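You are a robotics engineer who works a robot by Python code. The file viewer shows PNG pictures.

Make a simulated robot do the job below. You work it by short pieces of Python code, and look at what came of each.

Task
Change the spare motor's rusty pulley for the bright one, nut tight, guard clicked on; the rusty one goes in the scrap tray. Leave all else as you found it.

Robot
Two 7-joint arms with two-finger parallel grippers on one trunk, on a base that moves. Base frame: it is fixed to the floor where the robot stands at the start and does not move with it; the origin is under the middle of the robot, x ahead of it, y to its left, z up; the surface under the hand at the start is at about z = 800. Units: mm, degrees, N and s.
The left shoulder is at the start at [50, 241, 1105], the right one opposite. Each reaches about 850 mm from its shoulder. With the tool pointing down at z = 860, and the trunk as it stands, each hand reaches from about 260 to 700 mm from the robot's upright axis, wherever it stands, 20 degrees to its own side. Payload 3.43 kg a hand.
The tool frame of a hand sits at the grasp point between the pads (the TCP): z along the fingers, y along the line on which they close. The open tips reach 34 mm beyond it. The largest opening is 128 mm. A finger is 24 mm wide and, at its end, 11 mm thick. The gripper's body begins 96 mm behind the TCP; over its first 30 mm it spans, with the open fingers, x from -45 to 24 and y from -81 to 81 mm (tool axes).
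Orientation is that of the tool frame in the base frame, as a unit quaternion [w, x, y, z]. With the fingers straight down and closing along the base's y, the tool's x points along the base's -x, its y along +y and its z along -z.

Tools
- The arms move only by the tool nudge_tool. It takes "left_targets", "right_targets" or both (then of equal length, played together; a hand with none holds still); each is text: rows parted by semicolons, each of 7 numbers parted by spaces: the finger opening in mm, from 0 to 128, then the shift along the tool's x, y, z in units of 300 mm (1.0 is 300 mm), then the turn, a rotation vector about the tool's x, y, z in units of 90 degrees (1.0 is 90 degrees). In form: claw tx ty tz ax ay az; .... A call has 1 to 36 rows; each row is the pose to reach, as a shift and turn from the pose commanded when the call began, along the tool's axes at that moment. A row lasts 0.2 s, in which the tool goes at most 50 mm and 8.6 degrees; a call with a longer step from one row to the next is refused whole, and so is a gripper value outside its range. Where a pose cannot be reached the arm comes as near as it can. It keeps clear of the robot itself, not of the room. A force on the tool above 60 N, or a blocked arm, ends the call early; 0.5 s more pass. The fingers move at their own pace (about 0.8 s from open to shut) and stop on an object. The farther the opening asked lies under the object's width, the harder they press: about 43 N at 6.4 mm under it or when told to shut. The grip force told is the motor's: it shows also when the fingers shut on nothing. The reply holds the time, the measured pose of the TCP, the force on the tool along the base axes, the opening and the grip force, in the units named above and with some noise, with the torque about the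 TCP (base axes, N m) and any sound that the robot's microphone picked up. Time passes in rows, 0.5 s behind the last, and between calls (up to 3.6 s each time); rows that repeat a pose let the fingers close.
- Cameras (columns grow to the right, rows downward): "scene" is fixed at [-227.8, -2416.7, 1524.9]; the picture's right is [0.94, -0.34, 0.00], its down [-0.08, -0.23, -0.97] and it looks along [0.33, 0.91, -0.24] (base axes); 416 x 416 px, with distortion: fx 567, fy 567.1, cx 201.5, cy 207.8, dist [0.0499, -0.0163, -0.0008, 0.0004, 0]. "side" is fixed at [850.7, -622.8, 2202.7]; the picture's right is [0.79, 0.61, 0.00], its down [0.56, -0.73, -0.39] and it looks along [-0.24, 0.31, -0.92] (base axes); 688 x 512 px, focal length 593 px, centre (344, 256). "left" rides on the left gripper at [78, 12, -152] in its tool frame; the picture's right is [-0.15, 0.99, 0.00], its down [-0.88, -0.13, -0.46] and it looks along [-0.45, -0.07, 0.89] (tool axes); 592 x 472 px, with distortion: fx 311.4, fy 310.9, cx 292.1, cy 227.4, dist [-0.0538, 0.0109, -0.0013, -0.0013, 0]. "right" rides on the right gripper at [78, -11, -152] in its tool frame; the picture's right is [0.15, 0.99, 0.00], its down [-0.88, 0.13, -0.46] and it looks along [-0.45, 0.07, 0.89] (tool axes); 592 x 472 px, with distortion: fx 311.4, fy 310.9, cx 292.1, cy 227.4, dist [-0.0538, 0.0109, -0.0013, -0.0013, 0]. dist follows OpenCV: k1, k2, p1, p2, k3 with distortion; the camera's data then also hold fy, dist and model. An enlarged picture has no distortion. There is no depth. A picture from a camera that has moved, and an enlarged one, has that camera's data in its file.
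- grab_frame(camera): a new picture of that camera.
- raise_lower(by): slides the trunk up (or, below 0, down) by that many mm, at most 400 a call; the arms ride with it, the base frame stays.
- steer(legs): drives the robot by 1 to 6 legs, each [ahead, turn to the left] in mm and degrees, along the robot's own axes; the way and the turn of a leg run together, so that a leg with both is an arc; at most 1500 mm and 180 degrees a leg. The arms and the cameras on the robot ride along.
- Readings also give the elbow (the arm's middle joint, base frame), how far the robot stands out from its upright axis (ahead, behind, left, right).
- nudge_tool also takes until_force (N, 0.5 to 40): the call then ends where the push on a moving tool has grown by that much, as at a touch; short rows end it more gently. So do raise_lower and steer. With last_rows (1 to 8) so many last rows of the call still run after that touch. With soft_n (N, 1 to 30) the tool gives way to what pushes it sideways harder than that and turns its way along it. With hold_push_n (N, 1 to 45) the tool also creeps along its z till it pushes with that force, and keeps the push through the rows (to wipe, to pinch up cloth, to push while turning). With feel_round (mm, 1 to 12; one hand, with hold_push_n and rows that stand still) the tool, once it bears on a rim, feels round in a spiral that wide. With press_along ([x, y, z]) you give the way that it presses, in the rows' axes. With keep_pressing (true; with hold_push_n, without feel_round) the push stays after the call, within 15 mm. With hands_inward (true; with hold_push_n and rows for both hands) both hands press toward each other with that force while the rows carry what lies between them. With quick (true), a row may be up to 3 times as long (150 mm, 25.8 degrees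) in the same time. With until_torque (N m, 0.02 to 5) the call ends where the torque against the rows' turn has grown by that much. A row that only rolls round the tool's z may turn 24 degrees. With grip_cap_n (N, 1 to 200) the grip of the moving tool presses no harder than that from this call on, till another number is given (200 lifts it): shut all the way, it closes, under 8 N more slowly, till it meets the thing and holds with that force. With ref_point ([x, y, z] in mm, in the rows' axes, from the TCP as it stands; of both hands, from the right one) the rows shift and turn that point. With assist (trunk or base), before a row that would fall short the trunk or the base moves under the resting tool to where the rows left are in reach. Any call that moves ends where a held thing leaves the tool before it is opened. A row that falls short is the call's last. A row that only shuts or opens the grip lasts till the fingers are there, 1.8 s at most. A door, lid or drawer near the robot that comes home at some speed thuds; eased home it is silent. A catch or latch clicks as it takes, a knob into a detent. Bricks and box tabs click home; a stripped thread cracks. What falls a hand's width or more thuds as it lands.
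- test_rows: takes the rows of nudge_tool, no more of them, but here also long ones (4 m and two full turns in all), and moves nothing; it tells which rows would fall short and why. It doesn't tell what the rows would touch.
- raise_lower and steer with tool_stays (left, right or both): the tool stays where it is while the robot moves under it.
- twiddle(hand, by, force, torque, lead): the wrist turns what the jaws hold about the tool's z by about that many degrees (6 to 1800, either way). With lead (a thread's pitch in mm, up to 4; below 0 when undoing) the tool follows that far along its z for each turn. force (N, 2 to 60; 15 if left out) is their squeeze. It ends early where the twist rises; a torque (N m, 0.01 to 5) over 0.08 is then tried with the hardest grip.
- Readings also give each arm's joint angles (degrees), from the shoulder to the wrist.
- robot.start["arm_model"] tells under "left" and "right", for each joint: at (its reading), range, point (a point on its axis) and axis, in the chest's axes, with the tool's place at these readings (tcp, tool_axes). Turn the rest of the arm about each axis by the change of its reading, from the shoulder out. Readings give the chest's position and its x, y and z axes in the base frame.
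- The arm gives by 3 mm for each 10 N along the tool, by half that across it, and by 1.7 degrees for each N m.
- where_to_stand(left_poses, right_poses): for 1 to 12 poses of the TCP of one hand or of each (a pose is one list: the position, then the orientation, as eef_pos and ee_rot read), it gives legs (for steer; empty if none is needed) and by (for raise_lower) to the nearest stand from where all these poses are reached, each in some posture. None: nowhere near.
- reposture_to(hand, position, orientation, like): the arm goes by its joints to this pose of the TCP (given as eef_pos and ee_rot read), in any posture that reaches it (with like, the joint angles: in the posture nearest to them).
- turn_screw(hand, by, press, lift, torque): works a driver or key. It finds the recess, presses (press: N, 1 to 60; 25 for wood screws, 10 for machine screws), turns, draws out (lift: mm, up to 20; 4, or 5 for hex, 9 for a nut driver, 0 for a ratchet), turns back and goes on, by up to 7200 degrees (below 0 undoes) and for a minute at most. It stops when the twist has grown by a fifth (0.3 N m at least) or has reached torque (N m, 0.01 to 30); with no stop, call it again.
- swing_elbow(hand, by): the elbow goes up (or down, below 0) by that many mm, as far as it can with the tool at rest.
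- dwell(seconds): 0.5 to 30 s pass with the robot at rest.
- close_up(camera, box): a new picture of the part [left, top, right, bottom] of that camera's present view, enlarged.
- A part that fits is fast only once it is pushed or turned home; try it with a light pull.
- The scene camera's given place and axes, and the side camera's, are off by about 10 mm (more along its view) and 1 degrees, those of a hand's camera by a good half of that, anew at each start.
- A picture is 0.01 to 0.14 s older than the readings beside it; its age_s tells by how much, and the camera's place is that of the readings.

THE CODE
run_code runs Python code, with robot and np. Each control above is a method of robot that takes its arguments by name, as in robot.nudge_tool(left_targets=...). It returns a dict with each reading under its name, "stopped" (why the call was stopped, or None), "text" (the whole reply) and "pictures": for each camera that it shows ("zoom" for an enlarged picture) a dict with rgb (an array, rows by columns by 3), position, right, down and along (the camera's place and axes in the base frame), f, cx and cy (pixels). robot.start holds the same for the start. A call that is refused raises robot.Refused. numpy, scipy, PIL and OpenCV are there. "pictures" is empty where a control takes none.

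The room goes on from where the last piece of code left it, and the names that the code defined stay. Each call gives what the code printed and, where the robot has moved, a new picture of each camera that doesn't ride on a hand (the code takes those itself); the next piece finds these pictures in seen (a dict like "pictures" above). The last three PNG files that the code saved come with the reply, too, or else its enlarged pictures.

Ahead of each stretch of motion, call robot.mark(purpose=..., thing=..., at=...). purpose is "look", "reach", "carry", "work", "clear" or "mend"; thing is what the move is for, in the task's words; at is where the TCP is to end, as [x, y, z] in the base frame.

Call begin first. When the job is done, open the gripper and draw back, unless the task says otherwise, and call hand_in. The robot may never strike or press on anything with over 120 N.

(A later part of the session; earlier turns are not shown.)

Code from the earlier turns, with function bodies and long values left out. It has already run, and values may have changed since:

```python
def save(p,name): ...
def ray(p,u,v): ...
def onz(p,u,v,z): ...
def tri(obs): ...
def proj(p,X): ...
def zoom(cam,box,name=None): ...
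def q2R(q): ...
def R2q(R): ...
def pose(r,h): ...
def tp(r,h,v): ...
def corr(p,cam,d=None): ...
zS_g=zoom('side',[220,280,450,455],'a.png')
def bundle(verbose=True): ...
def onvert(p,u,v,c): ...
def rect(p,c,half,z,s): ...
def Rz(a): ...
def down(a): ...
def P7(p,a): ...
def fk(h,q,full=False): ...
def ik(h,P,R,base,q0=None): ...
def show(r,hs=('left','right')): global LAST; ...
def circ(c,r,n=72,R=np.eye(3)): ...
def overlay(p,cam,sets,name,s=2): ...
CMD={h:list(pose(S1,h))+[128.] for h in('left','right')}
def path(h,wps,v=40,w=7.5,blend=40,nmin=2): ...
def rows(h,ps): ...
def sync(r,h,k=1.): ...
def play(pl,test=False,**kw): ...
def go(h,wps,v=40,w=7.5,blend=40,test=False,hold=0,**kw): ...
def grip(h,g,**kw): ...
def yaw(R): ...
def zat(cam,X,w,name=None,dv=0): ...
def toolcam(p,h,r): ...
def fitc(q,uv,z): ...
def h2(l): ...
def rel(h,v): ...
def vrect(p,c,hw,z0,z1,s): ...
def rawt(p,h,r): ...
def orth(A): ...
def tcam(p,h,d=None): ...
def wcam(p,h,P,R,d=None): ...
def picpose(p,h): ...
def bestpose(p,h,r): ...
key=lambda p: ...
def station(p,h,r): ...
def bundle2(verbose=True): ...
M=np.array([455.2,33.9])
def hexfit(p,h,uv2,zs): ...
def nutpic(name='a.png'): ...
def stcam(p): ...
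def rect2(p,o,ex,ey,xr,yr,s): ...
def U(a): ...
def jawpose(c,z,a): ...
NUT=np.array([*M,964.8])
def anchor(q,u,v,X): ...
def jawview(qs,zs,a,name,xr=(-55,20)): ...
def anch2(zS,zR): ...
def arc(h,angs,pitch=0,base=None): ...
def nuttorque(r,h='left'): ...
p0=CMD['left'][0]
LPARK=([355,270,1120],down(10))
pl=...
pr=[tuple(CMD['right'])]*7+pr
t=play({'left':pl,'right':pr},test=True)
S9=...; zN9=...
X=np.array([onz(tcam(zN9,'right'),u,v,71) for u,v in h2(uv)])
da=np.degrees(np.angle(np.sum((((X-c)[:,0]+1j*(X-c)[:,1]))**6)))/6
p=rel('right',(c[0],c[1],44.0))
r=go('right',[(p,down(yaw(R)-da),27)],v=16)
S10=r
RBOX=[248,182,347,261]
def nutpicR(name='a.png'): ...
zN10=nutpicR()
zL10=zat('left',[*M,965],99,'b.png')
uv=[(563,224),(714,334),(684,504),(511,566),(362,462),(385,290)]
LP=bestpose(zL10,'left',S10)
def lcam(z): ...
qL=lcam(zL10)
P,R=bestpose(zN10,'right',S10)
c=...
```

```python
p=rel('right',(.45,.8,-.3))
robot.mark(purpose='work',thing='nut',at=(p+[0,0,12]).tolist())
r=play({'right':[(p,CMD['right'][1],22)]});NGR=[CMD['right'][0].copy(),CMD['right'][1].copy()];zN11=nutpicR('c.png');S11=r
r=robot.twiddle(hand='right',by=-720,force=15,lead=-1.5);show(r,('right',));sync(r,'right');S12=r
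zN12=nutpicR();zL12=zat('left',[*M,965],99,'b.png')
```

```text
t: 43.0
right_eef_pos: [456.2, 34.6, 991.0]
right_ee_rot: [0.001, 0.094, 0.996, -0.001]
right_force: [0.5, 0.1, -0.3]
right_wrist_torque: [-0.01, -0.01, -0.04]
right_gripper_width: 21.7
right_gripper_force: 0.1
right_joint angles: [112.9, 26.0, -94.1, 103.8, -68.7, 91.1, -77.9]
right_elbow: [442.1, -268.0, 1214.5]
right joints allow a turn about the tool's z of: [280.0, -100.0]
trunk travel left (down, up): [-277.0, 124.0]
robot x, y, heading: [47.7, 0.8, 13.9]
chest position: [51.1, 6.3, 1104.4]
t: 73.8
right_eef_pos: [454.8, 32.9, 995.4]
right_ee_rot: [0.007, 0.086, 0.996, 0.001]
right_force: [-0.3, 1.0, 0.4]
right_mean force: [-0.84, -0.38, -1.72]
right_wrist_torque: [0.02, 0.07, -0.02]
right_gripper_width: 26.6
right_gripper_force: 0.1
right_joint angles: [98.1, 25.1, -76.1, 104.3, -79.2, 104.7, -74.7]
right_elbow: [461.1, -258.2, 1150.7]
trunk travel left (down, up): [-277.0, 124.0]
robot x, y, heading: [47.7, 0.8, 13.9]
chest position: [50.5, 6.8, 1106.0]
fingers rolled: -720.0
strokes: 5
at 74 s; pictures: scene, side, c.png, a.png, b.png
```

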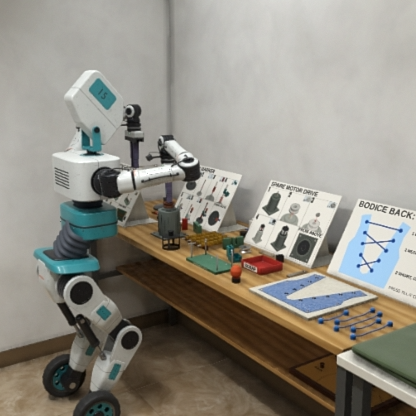

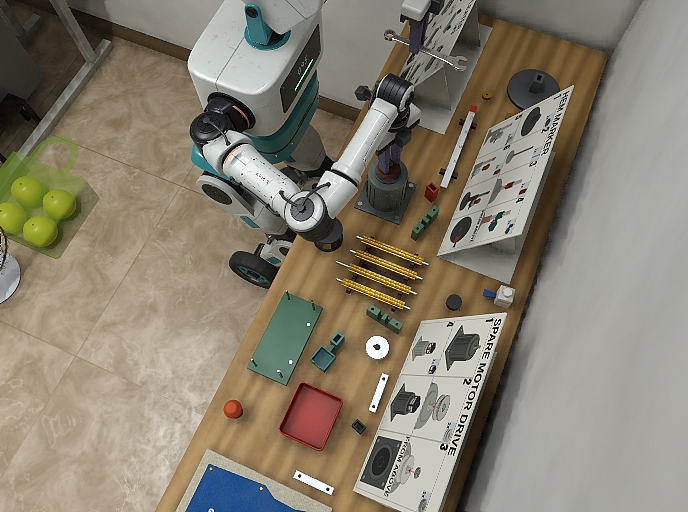

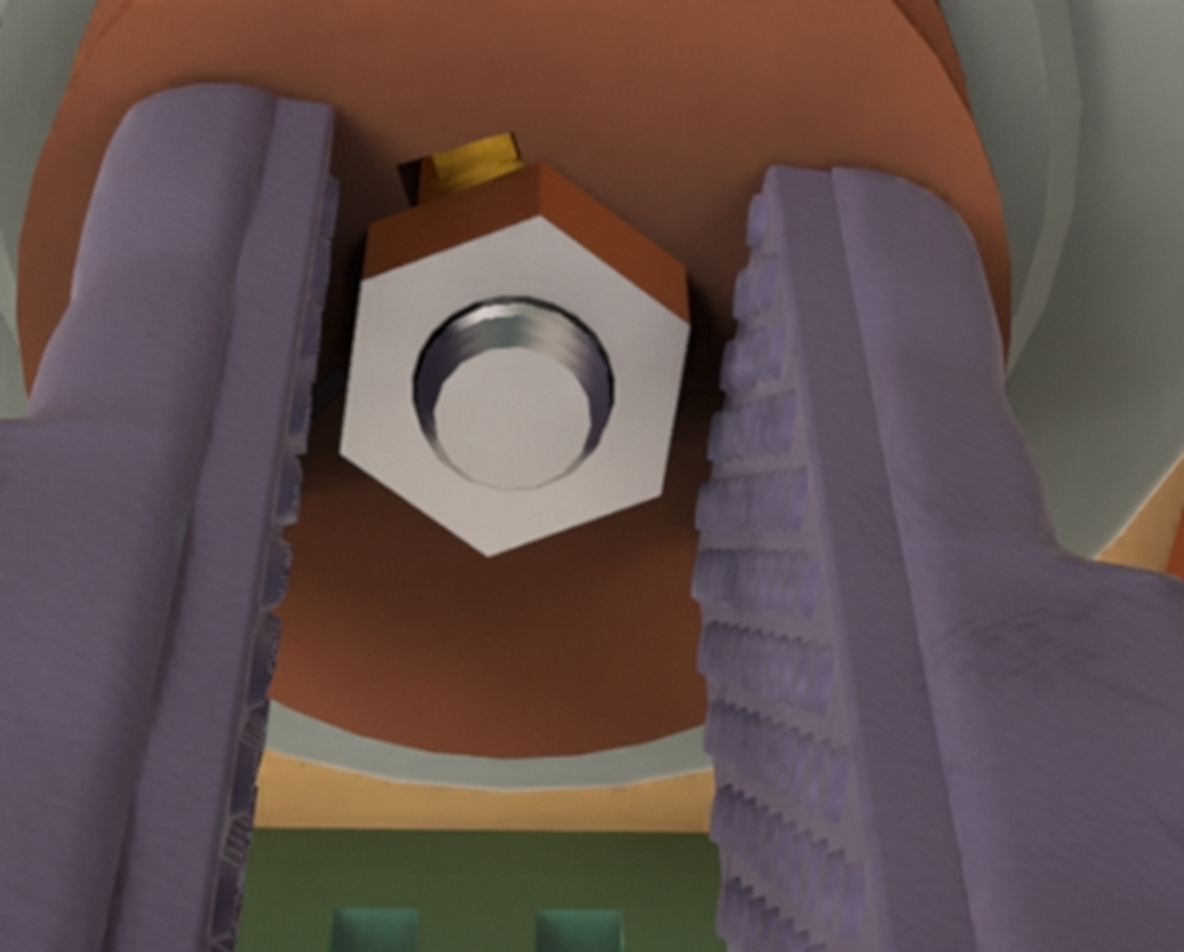

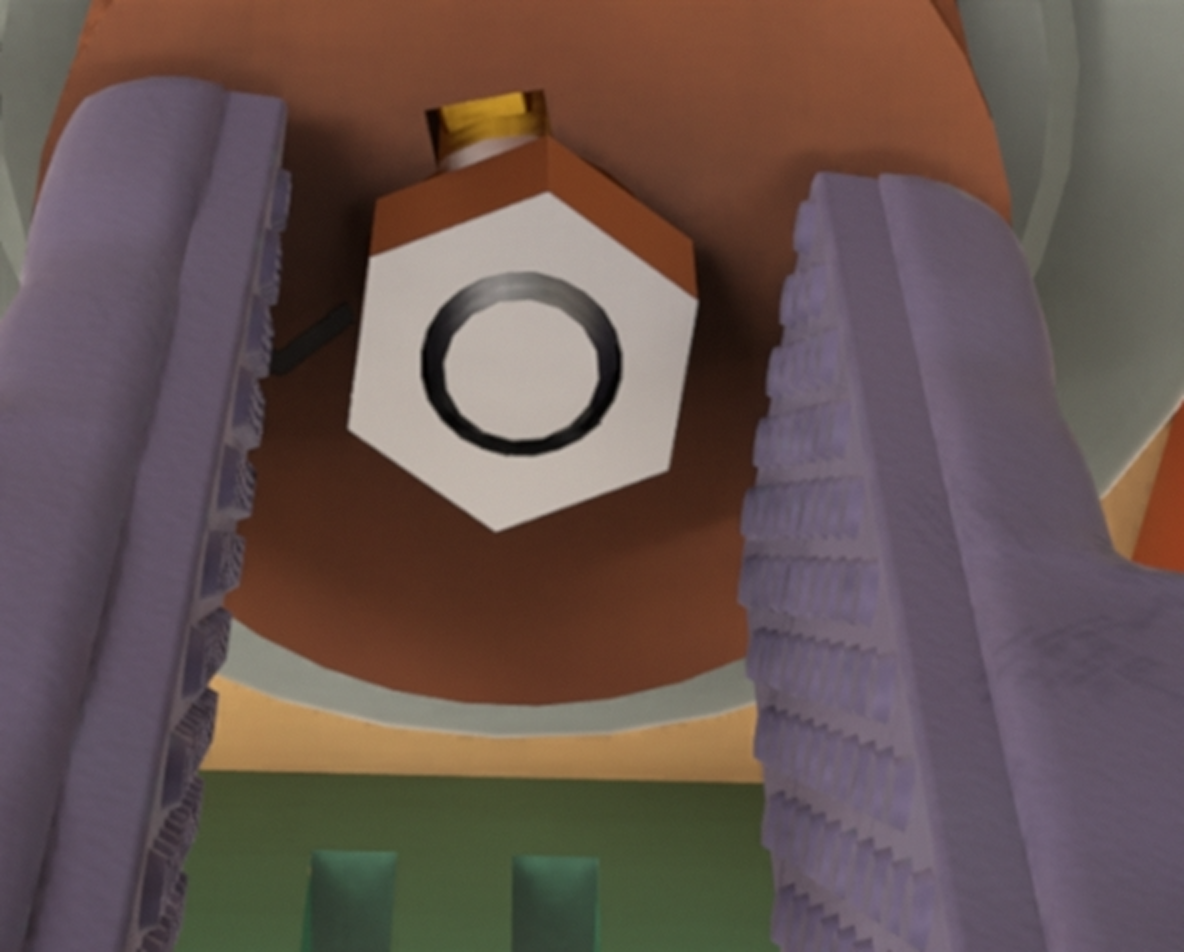

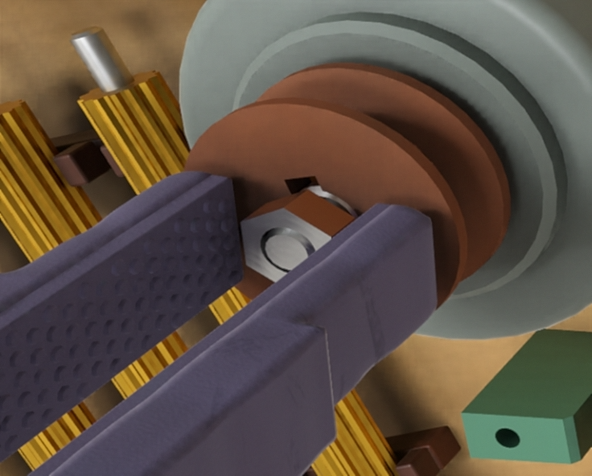

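```python
uv=[(548,191),(698,299),(669,470),(496,532),(347,428),(370,257)]
hexfit(zN12,'right',uv,(25,26))
P,R=bestpose(zN12,'right',S12);CMD['right']=[P,R,26.];print(P,R[:,2])
c=np.array([onz(tcam(zN12,'right'),u,v,25.6) for u,v in h2(uv)]).mean(0)
Rn=down(yaw(R));p=P+R@c-Rn@np.array([0.2,0,25.3]);print(p)
r=play({'right':[(p,Rn,22)]})
r=robot.twiddle(hand='right',by=-1800,force=15,lead=-1.5);show(r,('right',));sync(r,'right');S13=r
zN13=nutpicR();zL13=zat('left',[*M,965],99,'b.png')
```

```text
25 [ 2.43 -0.26 25.  ] 9.74 [   0.05   59.78  119.75  179.93 -119.71  -60.26]
26 [ 1.99 -0.21 26.  ] 9.795 [   0.05   59.78  119.75  179.93 -119.71  -60.26]
[455.6   33.74 995.88] [ 0.01  0.   -1.  ]
[454.01  33.91 995.55]
t: 74.6
right_eef_pos: [454.4, 33.5, 994.2]
right_ee_rot: [0.0, 0.085, 0.996, 0.0]
right_force: [1.4, -0.2, 0.6]
right_wrist_torque: [0.05, 0.0, -0.02]
right_gripper_width: 21.5
right_gripper_force: 0.0
right_joint angles: [99.3, 25.1, -77.6, 103.9, -77.6, 103.7, -75.0]
right_elbow: [462.9, -258.3, 1157.0]
right joints allow a turn about the tool's z of: [280.0, -90.0]
trunk travel left (down, up): [-277.0, 124.0]
robot x, y, heading: [47.7, 0.8, 13.9]
chest position: [50.5, 6.8, 1106.1]
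t: 92.0
right_eef_pos: [455.6, 34.5, 1002.5]
right_ee_rot: [-0.001, -0.503, 0.864, 0.001]
right_force: [0.9, -0.1, -0.1]
right_wrist_torque: [0.0, 0.01, 0.01]
right_gripper_width: 16.6
right_gripper_force: 12.9
right_joint angles: [97.8, 24.5, -74.8, 103.0, -78.4, 106.2, -145.2]
right_elbow: [458.7, -253.2, 1150.5]
trunk travel left (down, up): [-278.0, 123.0]
robot x, y, heading: [47.7, 0.8, 13.9]
chest position: [49.4, 6.4, 1106.5]
fingers rolled: -430.0
strokes: 3
stopped: it has come off its thread and is still held
at 92 s; pictures: scene, side, a.png, b.png
```

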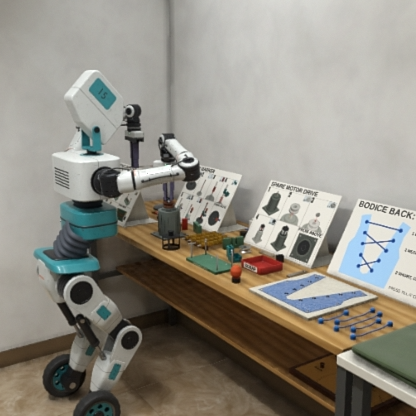

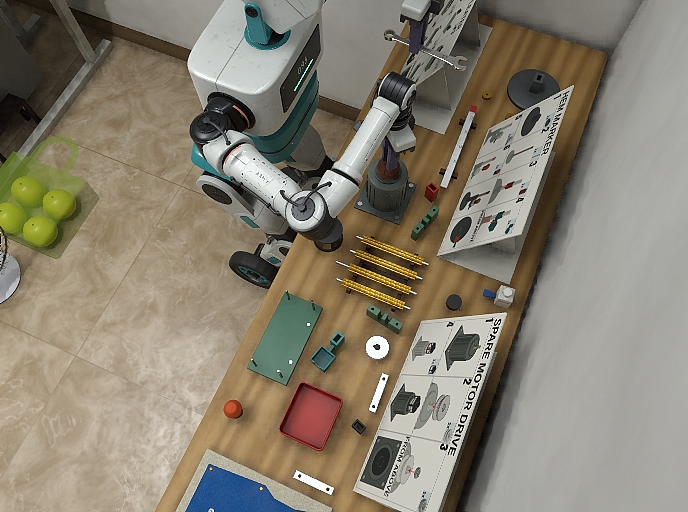

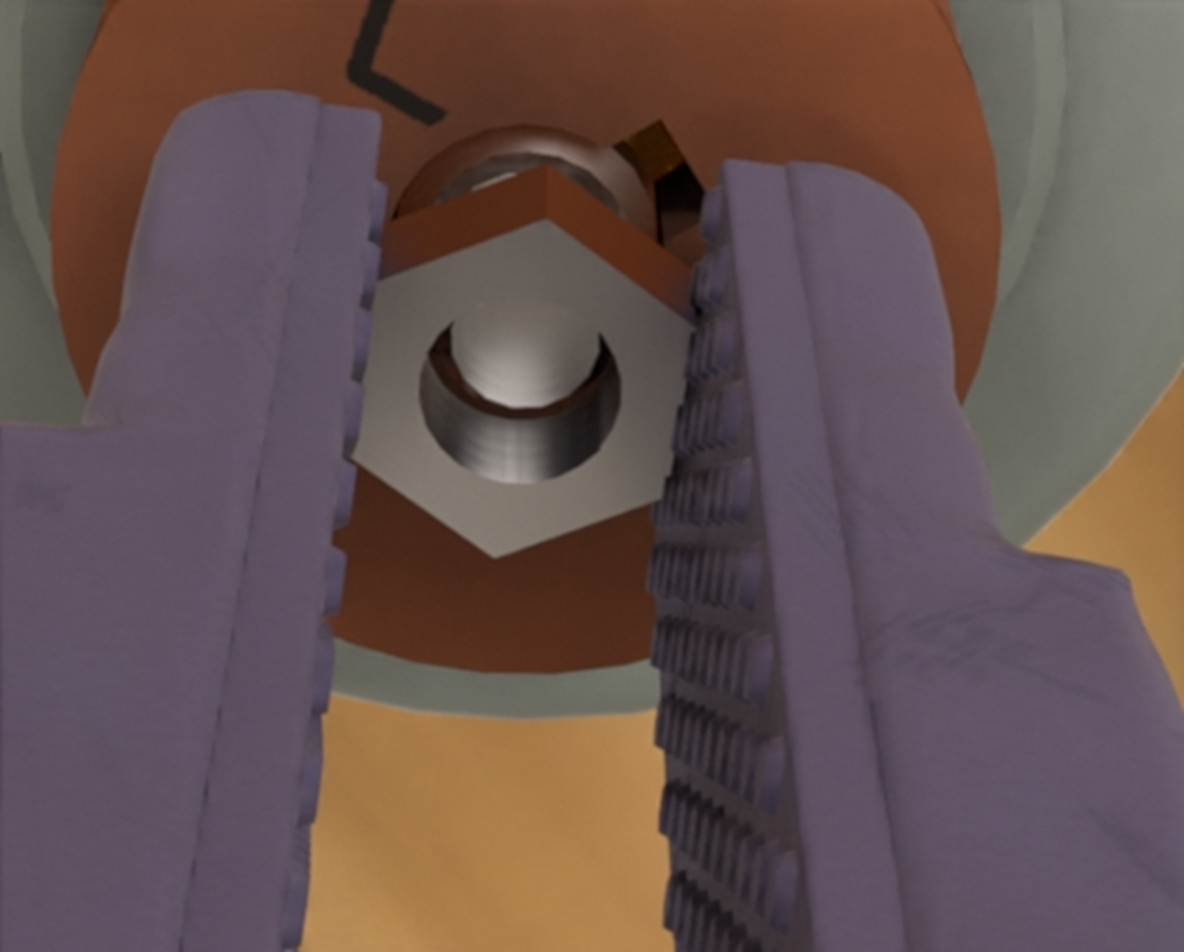

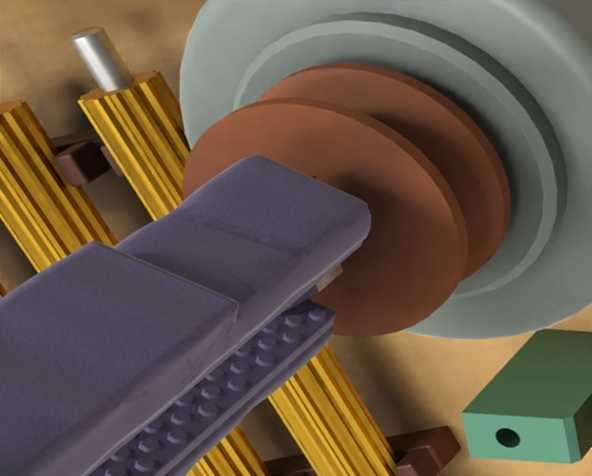

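```python
P,R=bestpose(zN13,'right',S13);CMD['right']=[P,R,0.];NOFF=[P.copy(),R.copy()];print(P)
NP=np.array([425.,-250.])
wp=[([*P[:2],1035],None,0),([435,-170,1010],down(28),0),([*NP,930],down(14),0),([*NP,840],None,0)]
t=go('right',wp,v=38,blend=18,test=True)
if 'every row' in t['text']:
    robot.mark(purpose='carry',thing='nut',at=[*NP,834])
    r=go('right',wp,v=38,blend=18)
    if not r['stopped']: r=go('right',[([*NP,830],None,None)],v=2,until_force=3)
    S14=r;zN14=nutpicR();zL14=zat('left',[*M,965],99,'b.png');zS14=zat('side',[*M,965],115,'c.png')
```

```text
[ 456.01   35.32 1002.21]
14 rows: every row is in reach
t: 95.2
right_eef_pos: [422.6, -252.6, 840.3]
right_ee_rot: [0.001, -0.124, 0.992, 0.0]
right_force: [-0.3, -0.7, -0.4]
right_wrist_torque: [0.0, -0.02, 0.03]
right_gripper_width: 16.1
right_gripper_force: 38.5
right_joint angles: [85.7, 87.3, -92.9, 134.9, -95.3, 85.1, -132.2]
right_elbow: [264.3, -509.4, 1105.2]
right joints allow a turn about the tool's z of: [300.0, -40.0]
trunk travel left (down, up): [-278.0, 123.0]
robot x, y, heading: [47.7, 0.8, 13.9]
chest position: [49.4, 6.5, 1106.8]
t: 97.0
right_eef_pos: [425.7, -248.8, 835.6]
right_ee_rot: [0.001, -0.124, 0.992, 0.001]
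right_force: [0.4, -0.5, -0.1]
right_wrist_torque: [0.02, 0.01, -0.01]
right_gripper_width: 16.1
right_gripper_force: 38.5
right_joint angles: [85.0, 86.4, -93.2, 134.5, -96.1, 84.4, -131.6]
right_elbow: [270.3, -504.4, 1102.1]
right joints allow a turn about the tool's z of: [300.0, -40.0]
trunk travel left (down, up): [-278.0, 123.0]
robot x, y, heading: [47.7, 0.8, 13.9]
chest position: [49.4, 6.4, 1106.8]
stopped in row 6 (right hand): the force on the tool changed by as much as was asked; the commanded pose now lies on the row's line, as far along as the tool got
at 97 s; pictures: scene, side, a.png, b.png, c.png
```

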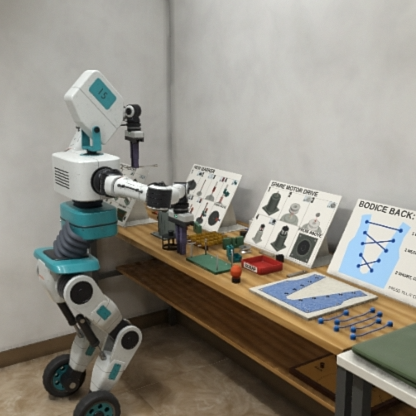

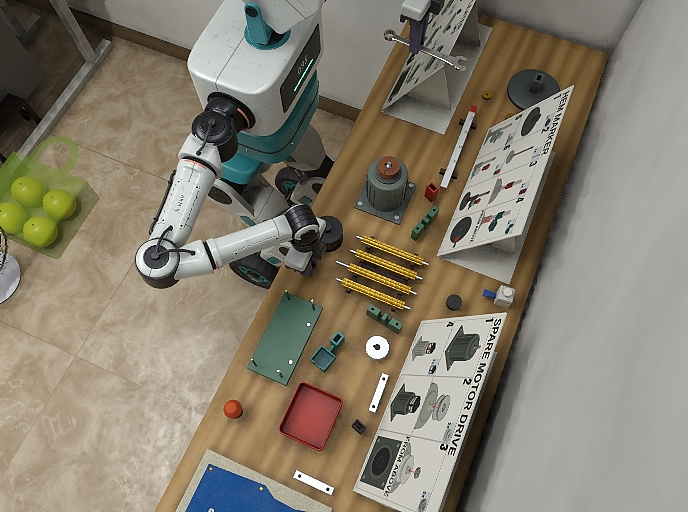

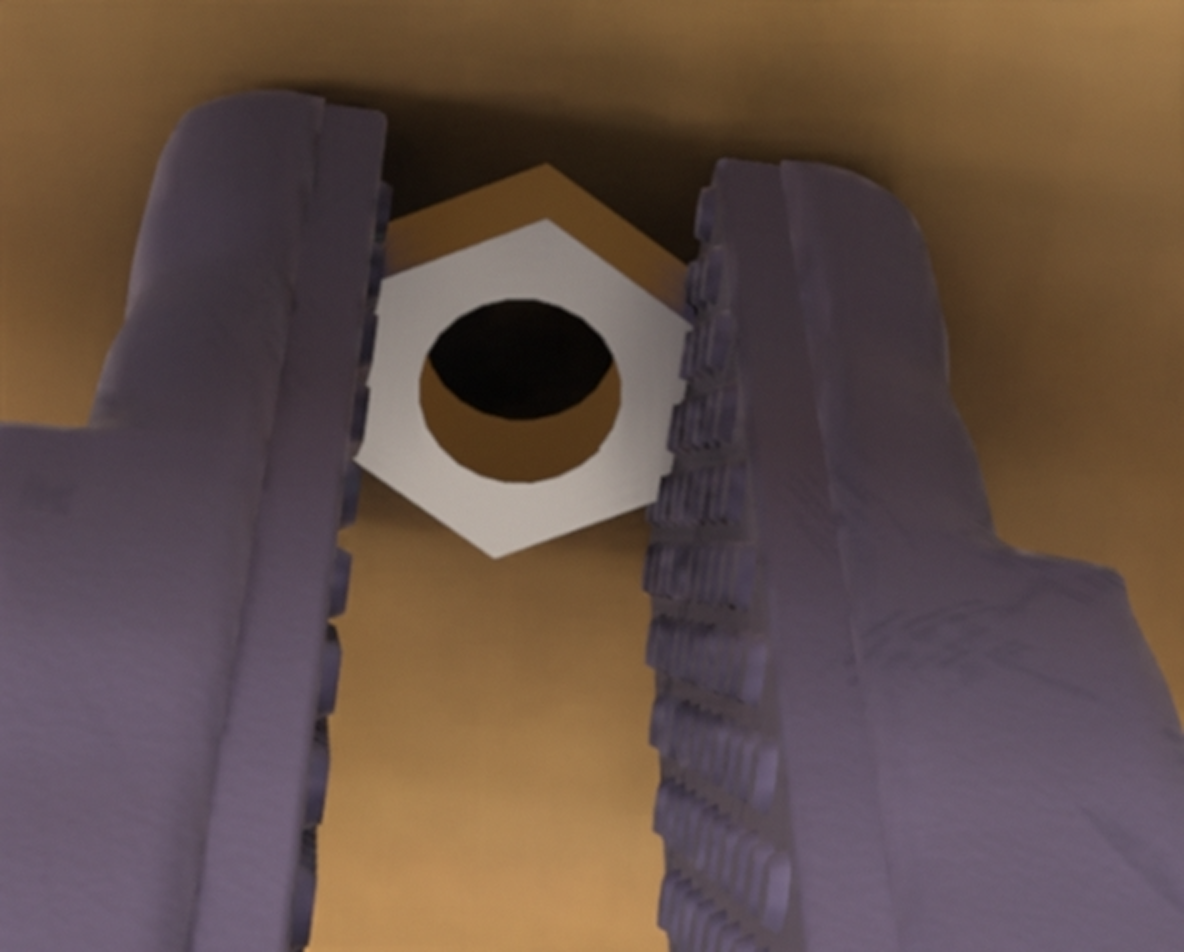

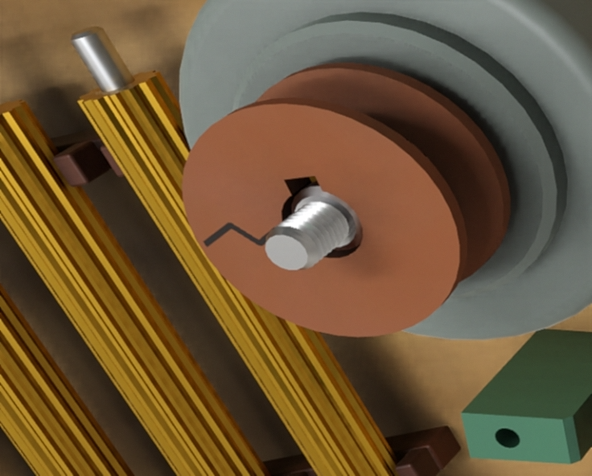

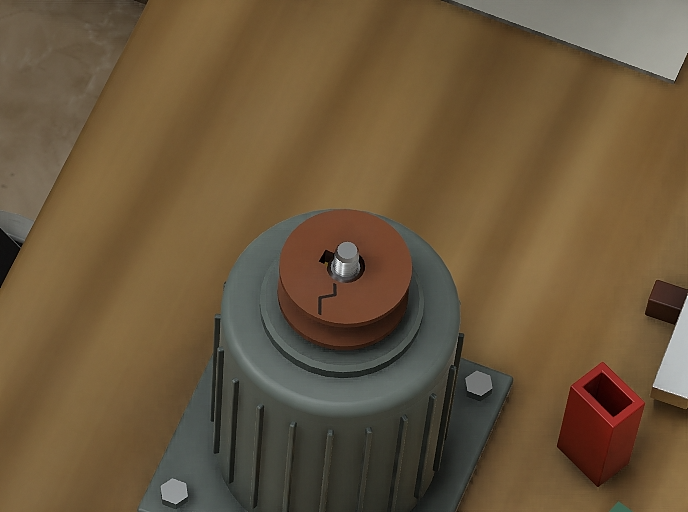

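```python
P,R=bestpose(zN14,'right',S14);CMD['right']=[P,R,0.];NPK=[P.copy(),R.copy()];print(P)
robot.mark(purpose='clear',thing='nut',at=[*NP,930])
r=play({'right':[(P+[0,0,.4],R,32)]});zN15=nutpicR('c.png')
wp=[([*NP,935],None,40),([440,-120,1020],down(-15),66),([*M,1030],down(-45),74),([*M,971.8],None,72)]
t=go('right',wp,v=38,blend=18,test=True)
if 'every row' in t['text']:
    robot.mark(purpose='reach',thing='rusty pulley',at=[*M,971.8])
    r=go('right',wp,v=38,blend=18);S16=r
    PBOX=[212,150,382,285]
    zP16=zoom('right',PBOX);overlay(zP16,'right',[],'a.png');zL16=zat('left',[*M,965],99,'b.png')
```

```text
[ 425.76 -249.2   835.12]
t: 97.5
right_eef_pos: [425.7, -248.8, 835.6]
right_ee_rot: [0.001, -0.124, 0.992, 0.001]
right_force: [0.3, 0.7, -0.1]
right_wrist_torque: [-0.01, 0.03, -0.03]
right_gripper_width: 32.1
right_gripper_force: 0.1
right_joint angles: [85.0, 86.4, -93.2, 134.5, -96.1, 84.4, -131.6]
right_elbow: [270.3, -504.4, 1102.1]
right joints allow a turn about the tool's z of: [300.0, -40.0]
trunk travel left (down, up): [-278.0, 123.0]
robot x, y, heading: [47.7, 0.8, 13.9]
chest position: [49.4, 6.4, 1106.8]
15 rows: every row is in reach
t: 101.1
right_eef_pos: [456.0, 31.3, 970.4]
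right_ee_rot: [0.0, 0.386, 0.923, -0.002]
right_force: [-0.6, 0.4, 0.3]
right_wrist_torque: [-0.01, 0.02, 0.0]
right_gripper_width: 71.4
right_gripper_force: 0.0
right_joint angles: [103.7, 26.7, -87.8, 105.3, -75.9, 94.9, -41.3]
right_elbow: [458.7, -264.5, 1176.6]
right joints allow a turn about the tool's z of: [250.0, -130.0]
trunk travel left (down, up): [-278.0, 123.0]
robot x, y, heading: [47.7, 0.8, 13.9]
chest position: [49.6, 5.6, 1107.0]
at 101 s; pictures: scene, side, c.png, a.png, b.png
```

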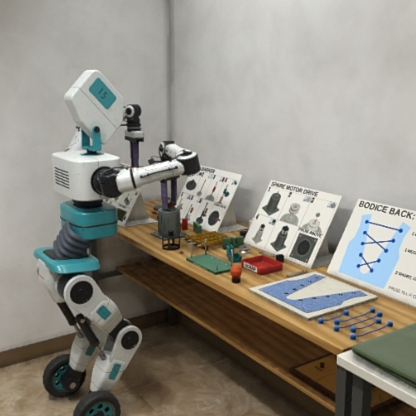

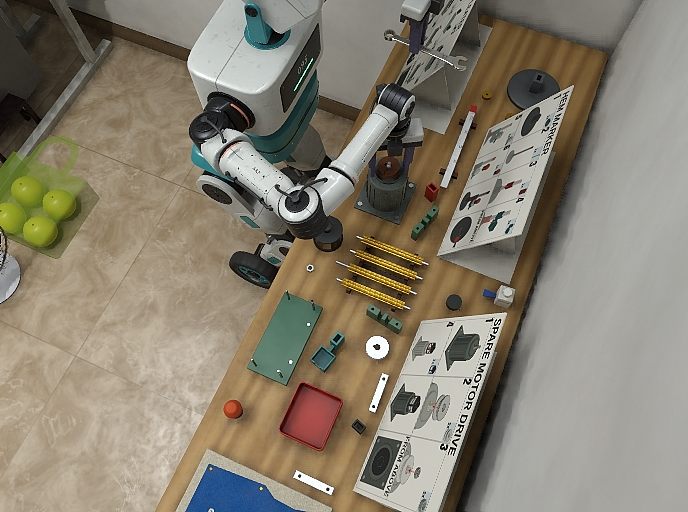

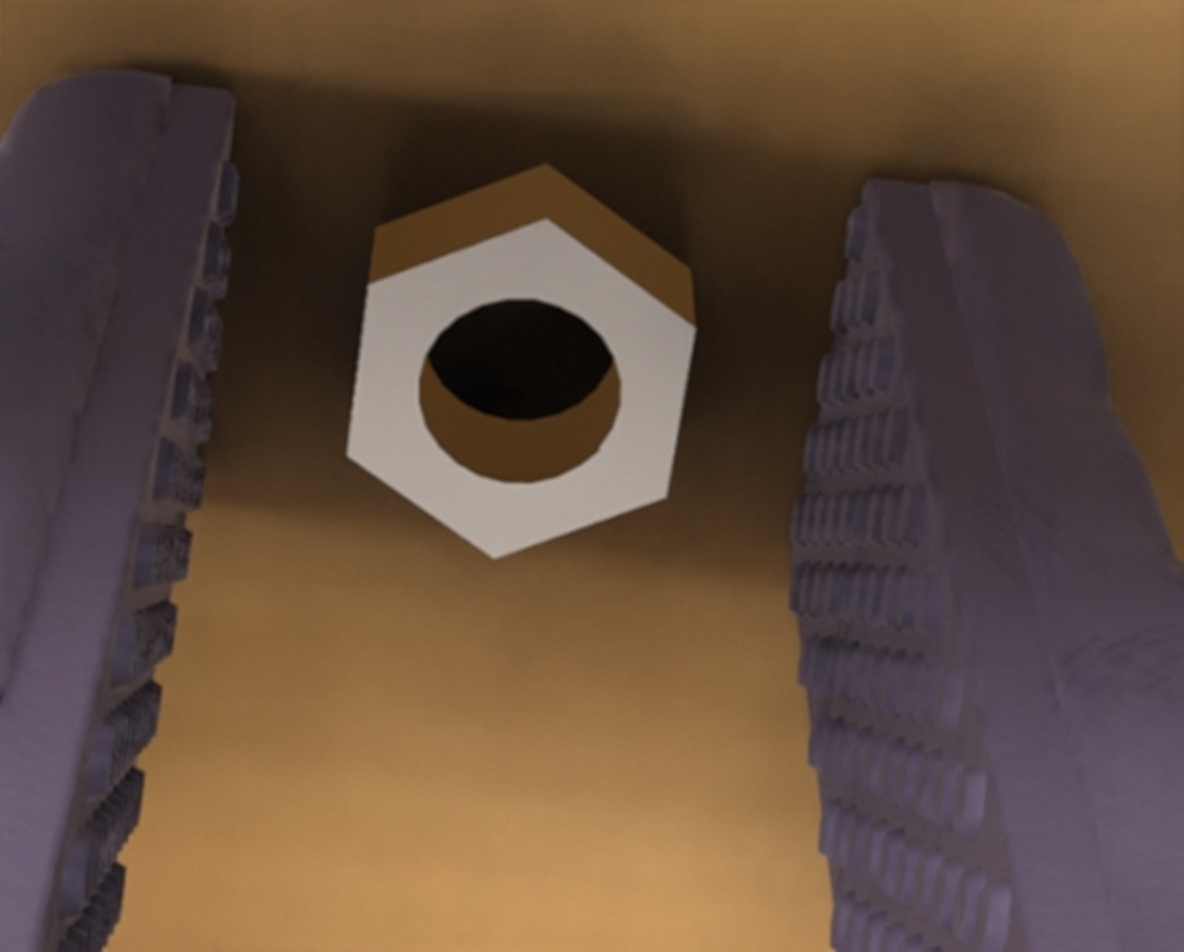

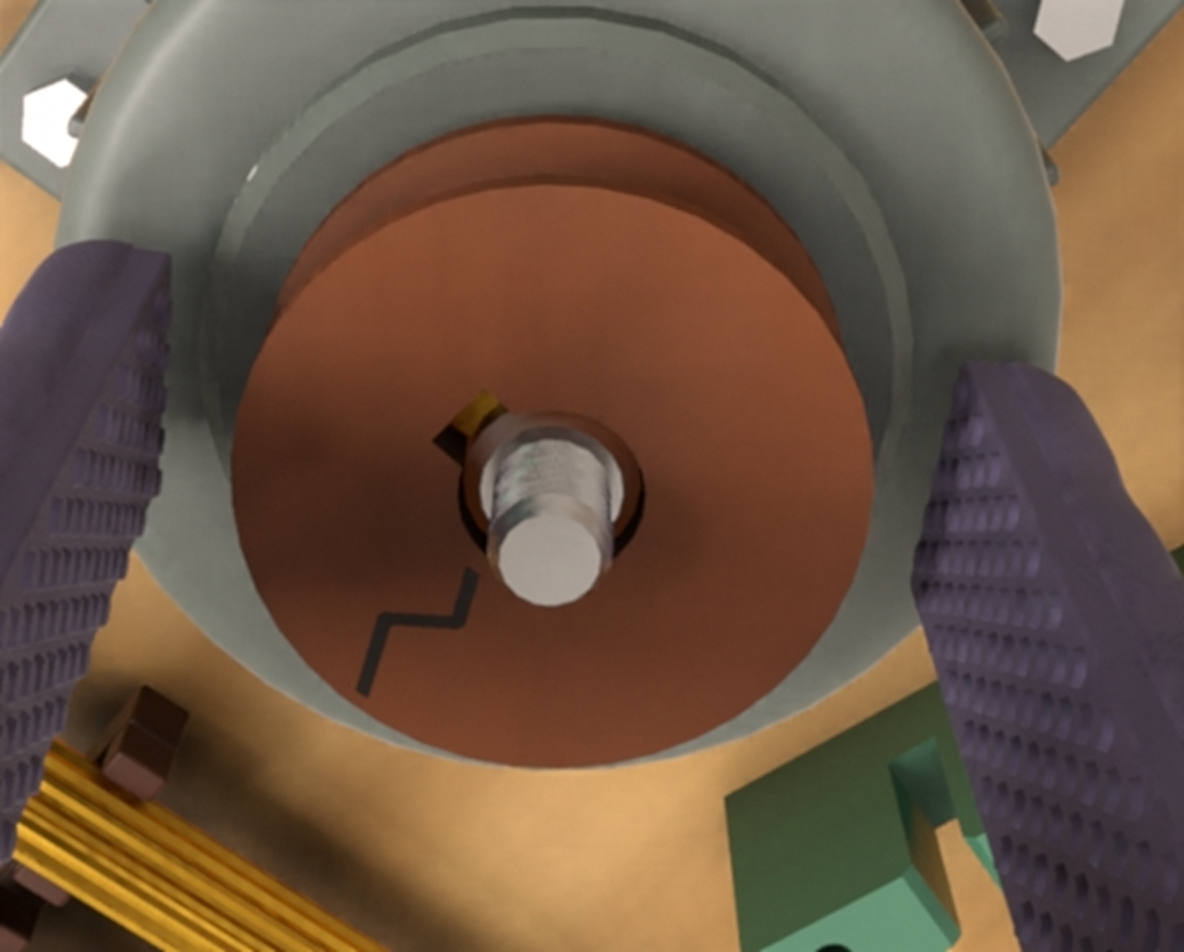

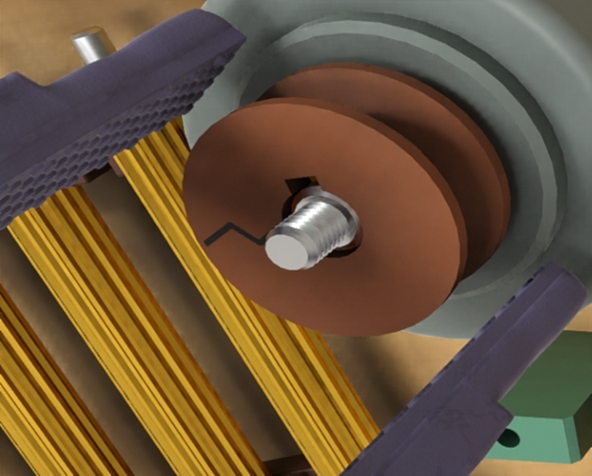

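```python
q=tcam(zP16,'right')
uv=h2([(550,184),(232,475),(874,475),(555,768),(330,274),(772,270),(330,686),(780,682)])
for zz in (11,13,15): print(zz,fitc(q,uv,zz))
c=fitc(q,uv,13)[0]
P,R=bestpose(zP16,'right',S16);print(P,CMD['right'][0])
p=rel('right',(c[0],c[1],-.5));R=CMD['right'][1]
r=play({'right':[(p,R,62),(p,R,0),(p,R,0)]});S17=r
zP17=zoom('right',PBOX);overlay(zP17,'right',[],'a.png');PG=list(bestpose(zP17,'right',r));print(PG[0],CMD['right'][0])
if np.linalg.norm(r['right_force'])<10:
    robot.mark(purpose='work',thing='rusty pulley',at=(p+[0,0,46]).tolist())
    r=go('right',[(CMD['right'][0]+[0,0,46],None,None)],v=8,until_force=35);S18=r
    zP18=zoom('right',PBOX);overlay(zP18,'right',[],'c.png');zL18=zat('left',[*M,965],99,'b.png')
```

```text
11 (array([ 3.37, -0.43, 26.51]), np.float64(0.17034220589758994))
13 (array([ 2.44, -0.32, 26.84]), np.float64(0.17247428248268984))
15 (array([ 1.51, -0.21, 27.17]), np.float64(0.17460723790647661))
[455.78  31.82 970.29] [456.   31.3 970.4]
t: 102.5
right_eef_pos: [454.6, 34.4, 970.6]
right_ee_rot: [0.0, 0.386, 0.923, -0.002]
right_force: [-0.8, -0.2, 0.1]
right_mean force: [0.09, -0.34, 0.14]
right_wrist_torque: [-0.01, -0.02, -0.03]
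right_gripper_width: 52.7
right_gripper_force: 42.6
right_joint angles: [103.8, 26.4, -87.7, 105.4, -75.7, 95.0, -40.8]
right_elbow: [454.1, -262.2, 1177.3]
right joints allow a turn about the tool's z of: [250.0, -130.0]
trunk travel left (down, up): [-278.0, 123.0]
robot x, y, heading: [47.7, 0.8, 13.9]
chest position: [49.6, 5.6, 1107.0]
[455.03  34.64 970.78] [454.25  33.37 970.79]
t: 105.1
right_eef_pos: [454.9, 35.0, 1017.2]
right_ee_rot: [0.0, 0.386, 0.923, -0.002]
right_force: [0.6, 0.3, -3.0]
right_wrist_torque: [0.04, -0.01, 0.0]
right_gripper_width: 52.7
right_gripper_force: 42.8
right_joint angles: [108.5, 25.4, -85.2, 101.7, -70.8, 99.0, -42.1]
right_elbow: [452.6, -259.7, 1200.3]
right joints allow a turn about the tool's z of: [250.0, -130.0]
trunk travel left (down, up): [-278.0, 123.0]
robot x, y, heading: [47.7, 0.8, 13.9]
chest position: [49.8, 5.6, 1106.9]
at 105 s; pictures: scene, side, a.png, c.png, b.png
```

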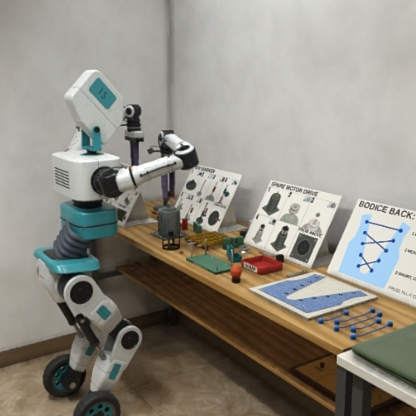

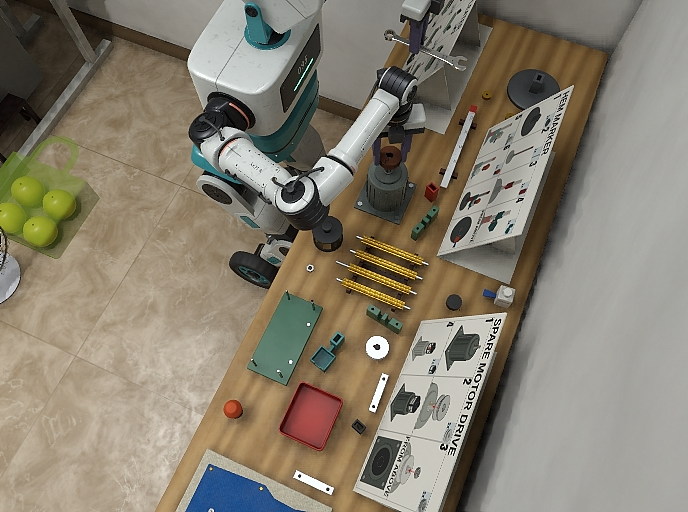

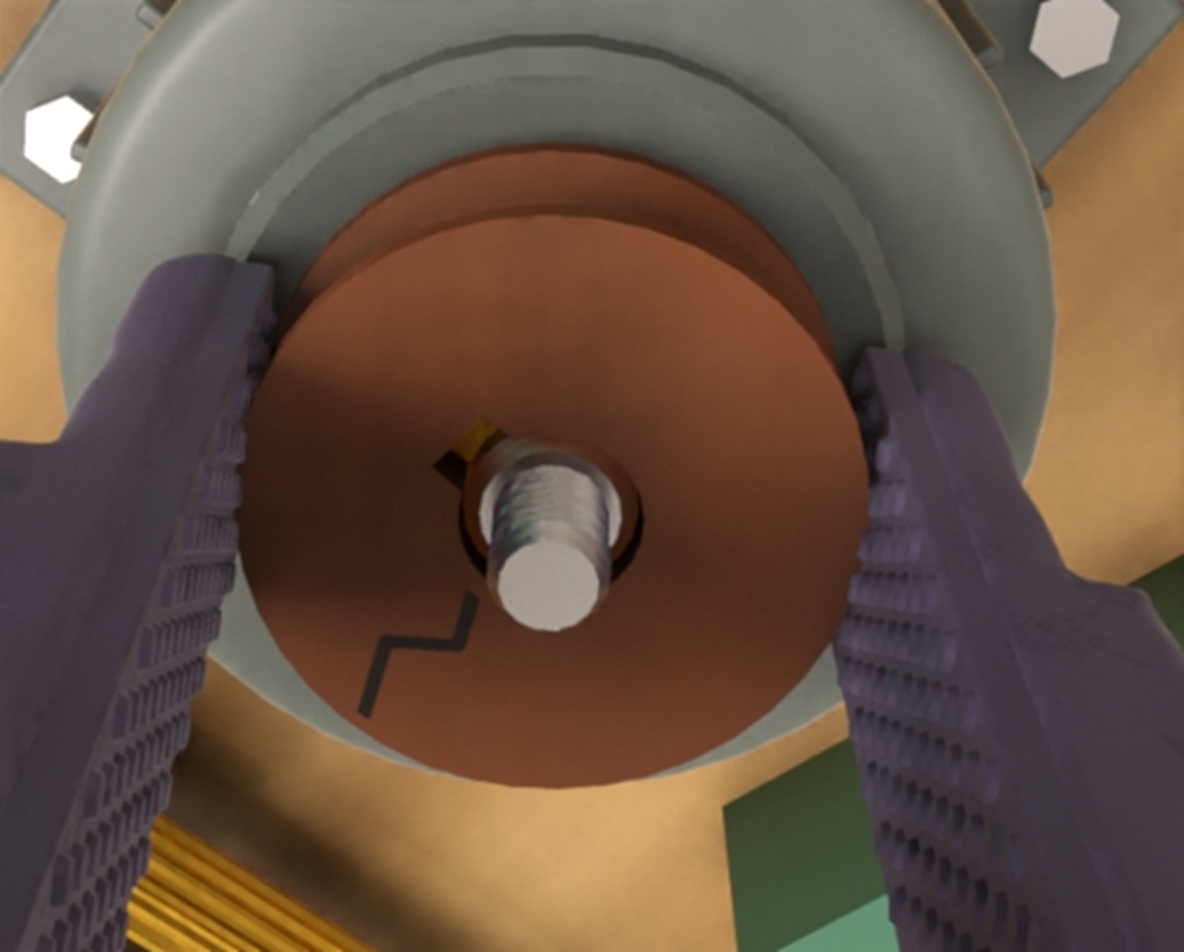

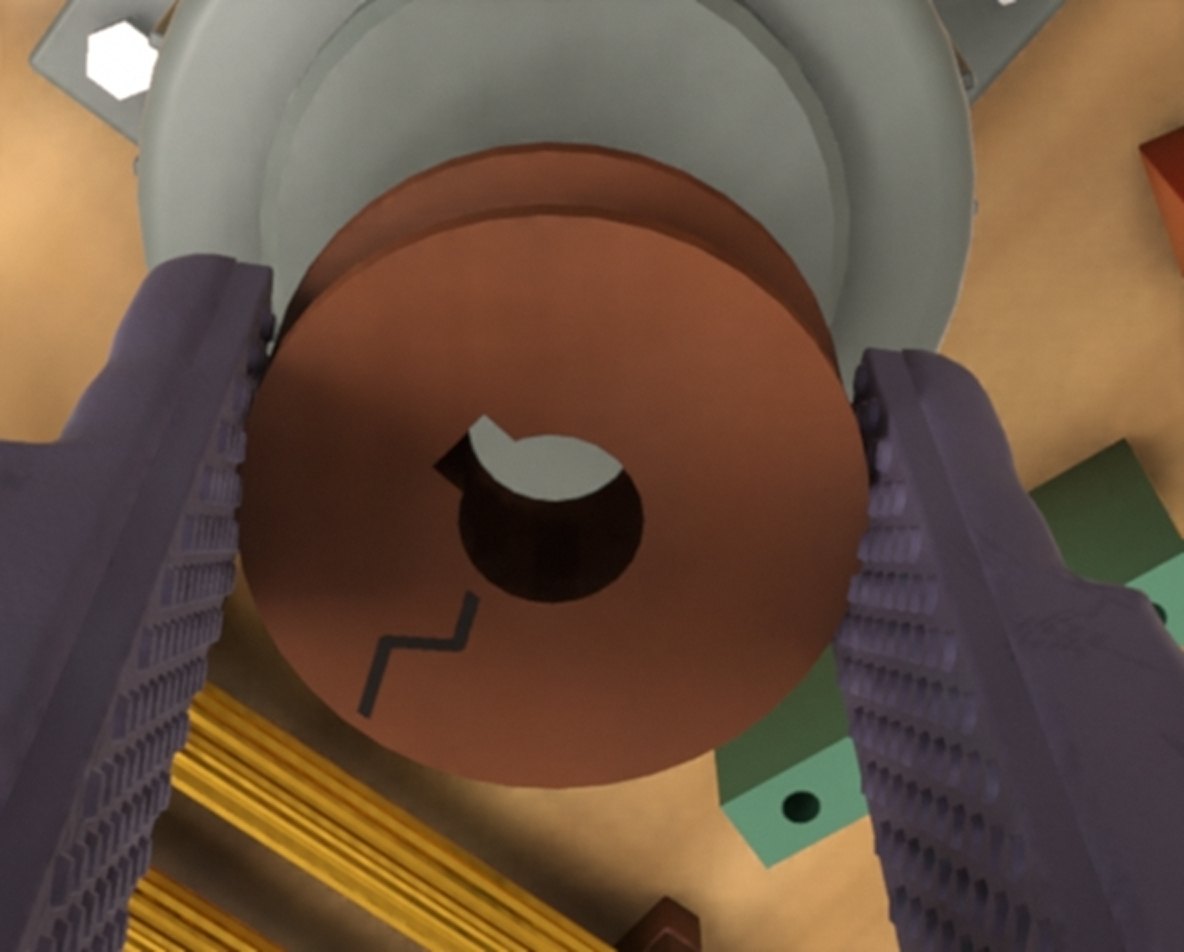

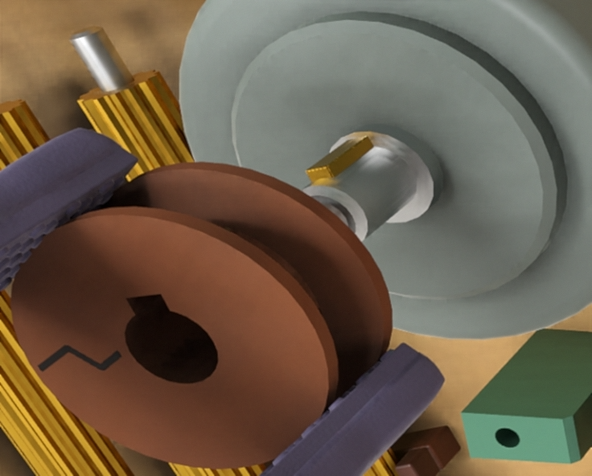

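```python
q=corr(zS_g,'side')
T=np.array([onz(q,u,v,828) for u,v in [(244,294),(370,347),(306,501),(175,441)]]);TC=T.mean(0)[:2];print(T,TC)
P,R=bestpose(zP18,'right',S18);CMD['right'][0]=P;PUP=P.copy()
TP=TC+[-3,4]
wp=[([480,-30,1030],None,None),([600,-400,1000],down(-34),None),([*TP,915],down(-30),None),([*TP,846],None,None)]
t=go('right',wp,v=40,blend=25,test=True)
if 'every row' in t['text']:
    robot.mark(purpose='carry',thing='rusty pulley',at=[*TP,838])
    r=go('right',wp,v=40,blend=25)
    if not r['stopped']: r=go('right',[(CMD['right'][0]-[0,0,14],None,None)],v=2.5,until_force=4.5)
    S19=r;z=zat('right',[*TP,820],300,'a.png');zL19=zat('left',[*M,965],99,'b.png');zS19=zat('side',[*M,965],115,'c.png')
```

```text
[[ 591.13 -484.9   828.  ]
 [ 694.91 -456.97  828.  ]
 [ 726.48 -576.65  828.  ]
 [ 620.16 -603.52  828.  ]] [ 658.17 -530.51]
20 rows: every row is in reach
t: 109.5
right_eef_pos: [656.2, -527.8, 844.3]
right_ee_rot: [0.001, 0.259, 0.966, 0.003]
right_force: [-0.6, 0.2, -1.9]
right_wrist_torque: [-0.01, -0.02, -0.03]
right_gripper_width: 52.7
right_gripper_force: 43.1
right_joint angles: [87.6, 65.0, -92.3, 38.5, -86.9, 86.3, -162.4]
right_elbow: [366.3, -444.8, 1099.4]
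right joints allow a turn about the tool's z of: [330.0, -10.0]
trunk travel left (down, up): [-278.0, 123.0]
robot x, y, heading: [47.7, 0.8, 13.9]
chest position: [50.0, 7.0, 1105.6]
t: 111.0
right_eef_pos: [656.9, -527.8, 838.6]
right_ee_rot: [0.001, 0.259, 0.966, 0.003]
right_force: [0.0, -0.1, -2.3]
right_wrist_torque: [-0.02, -0.01, -0.02]
right_gripper_width: 52.7
right_gripper_force: 42.7
right_joint angles: [86.6, 64.8, -92.2, 38.2, -86.5, 85.5, -162.7]
right_elbow: [368.4, -444.3, 1095.8]
right joints allow a turn about the tool's z of: [330.0, -10.0]
trunk travel left (down, up): [-277.0, 124.0]
robot x, y, heading: [47.7, 0.8, 13.9]
chest position: [49.9, 7.0, 1105.6]
stopped in row 5 (right hand): the force on the tool changed by as much as was asked; the commanded pose now lies on the row's line, as far along as the tool got
at 111 s; pictures: scene, side, a.png, b.png, c.png
```

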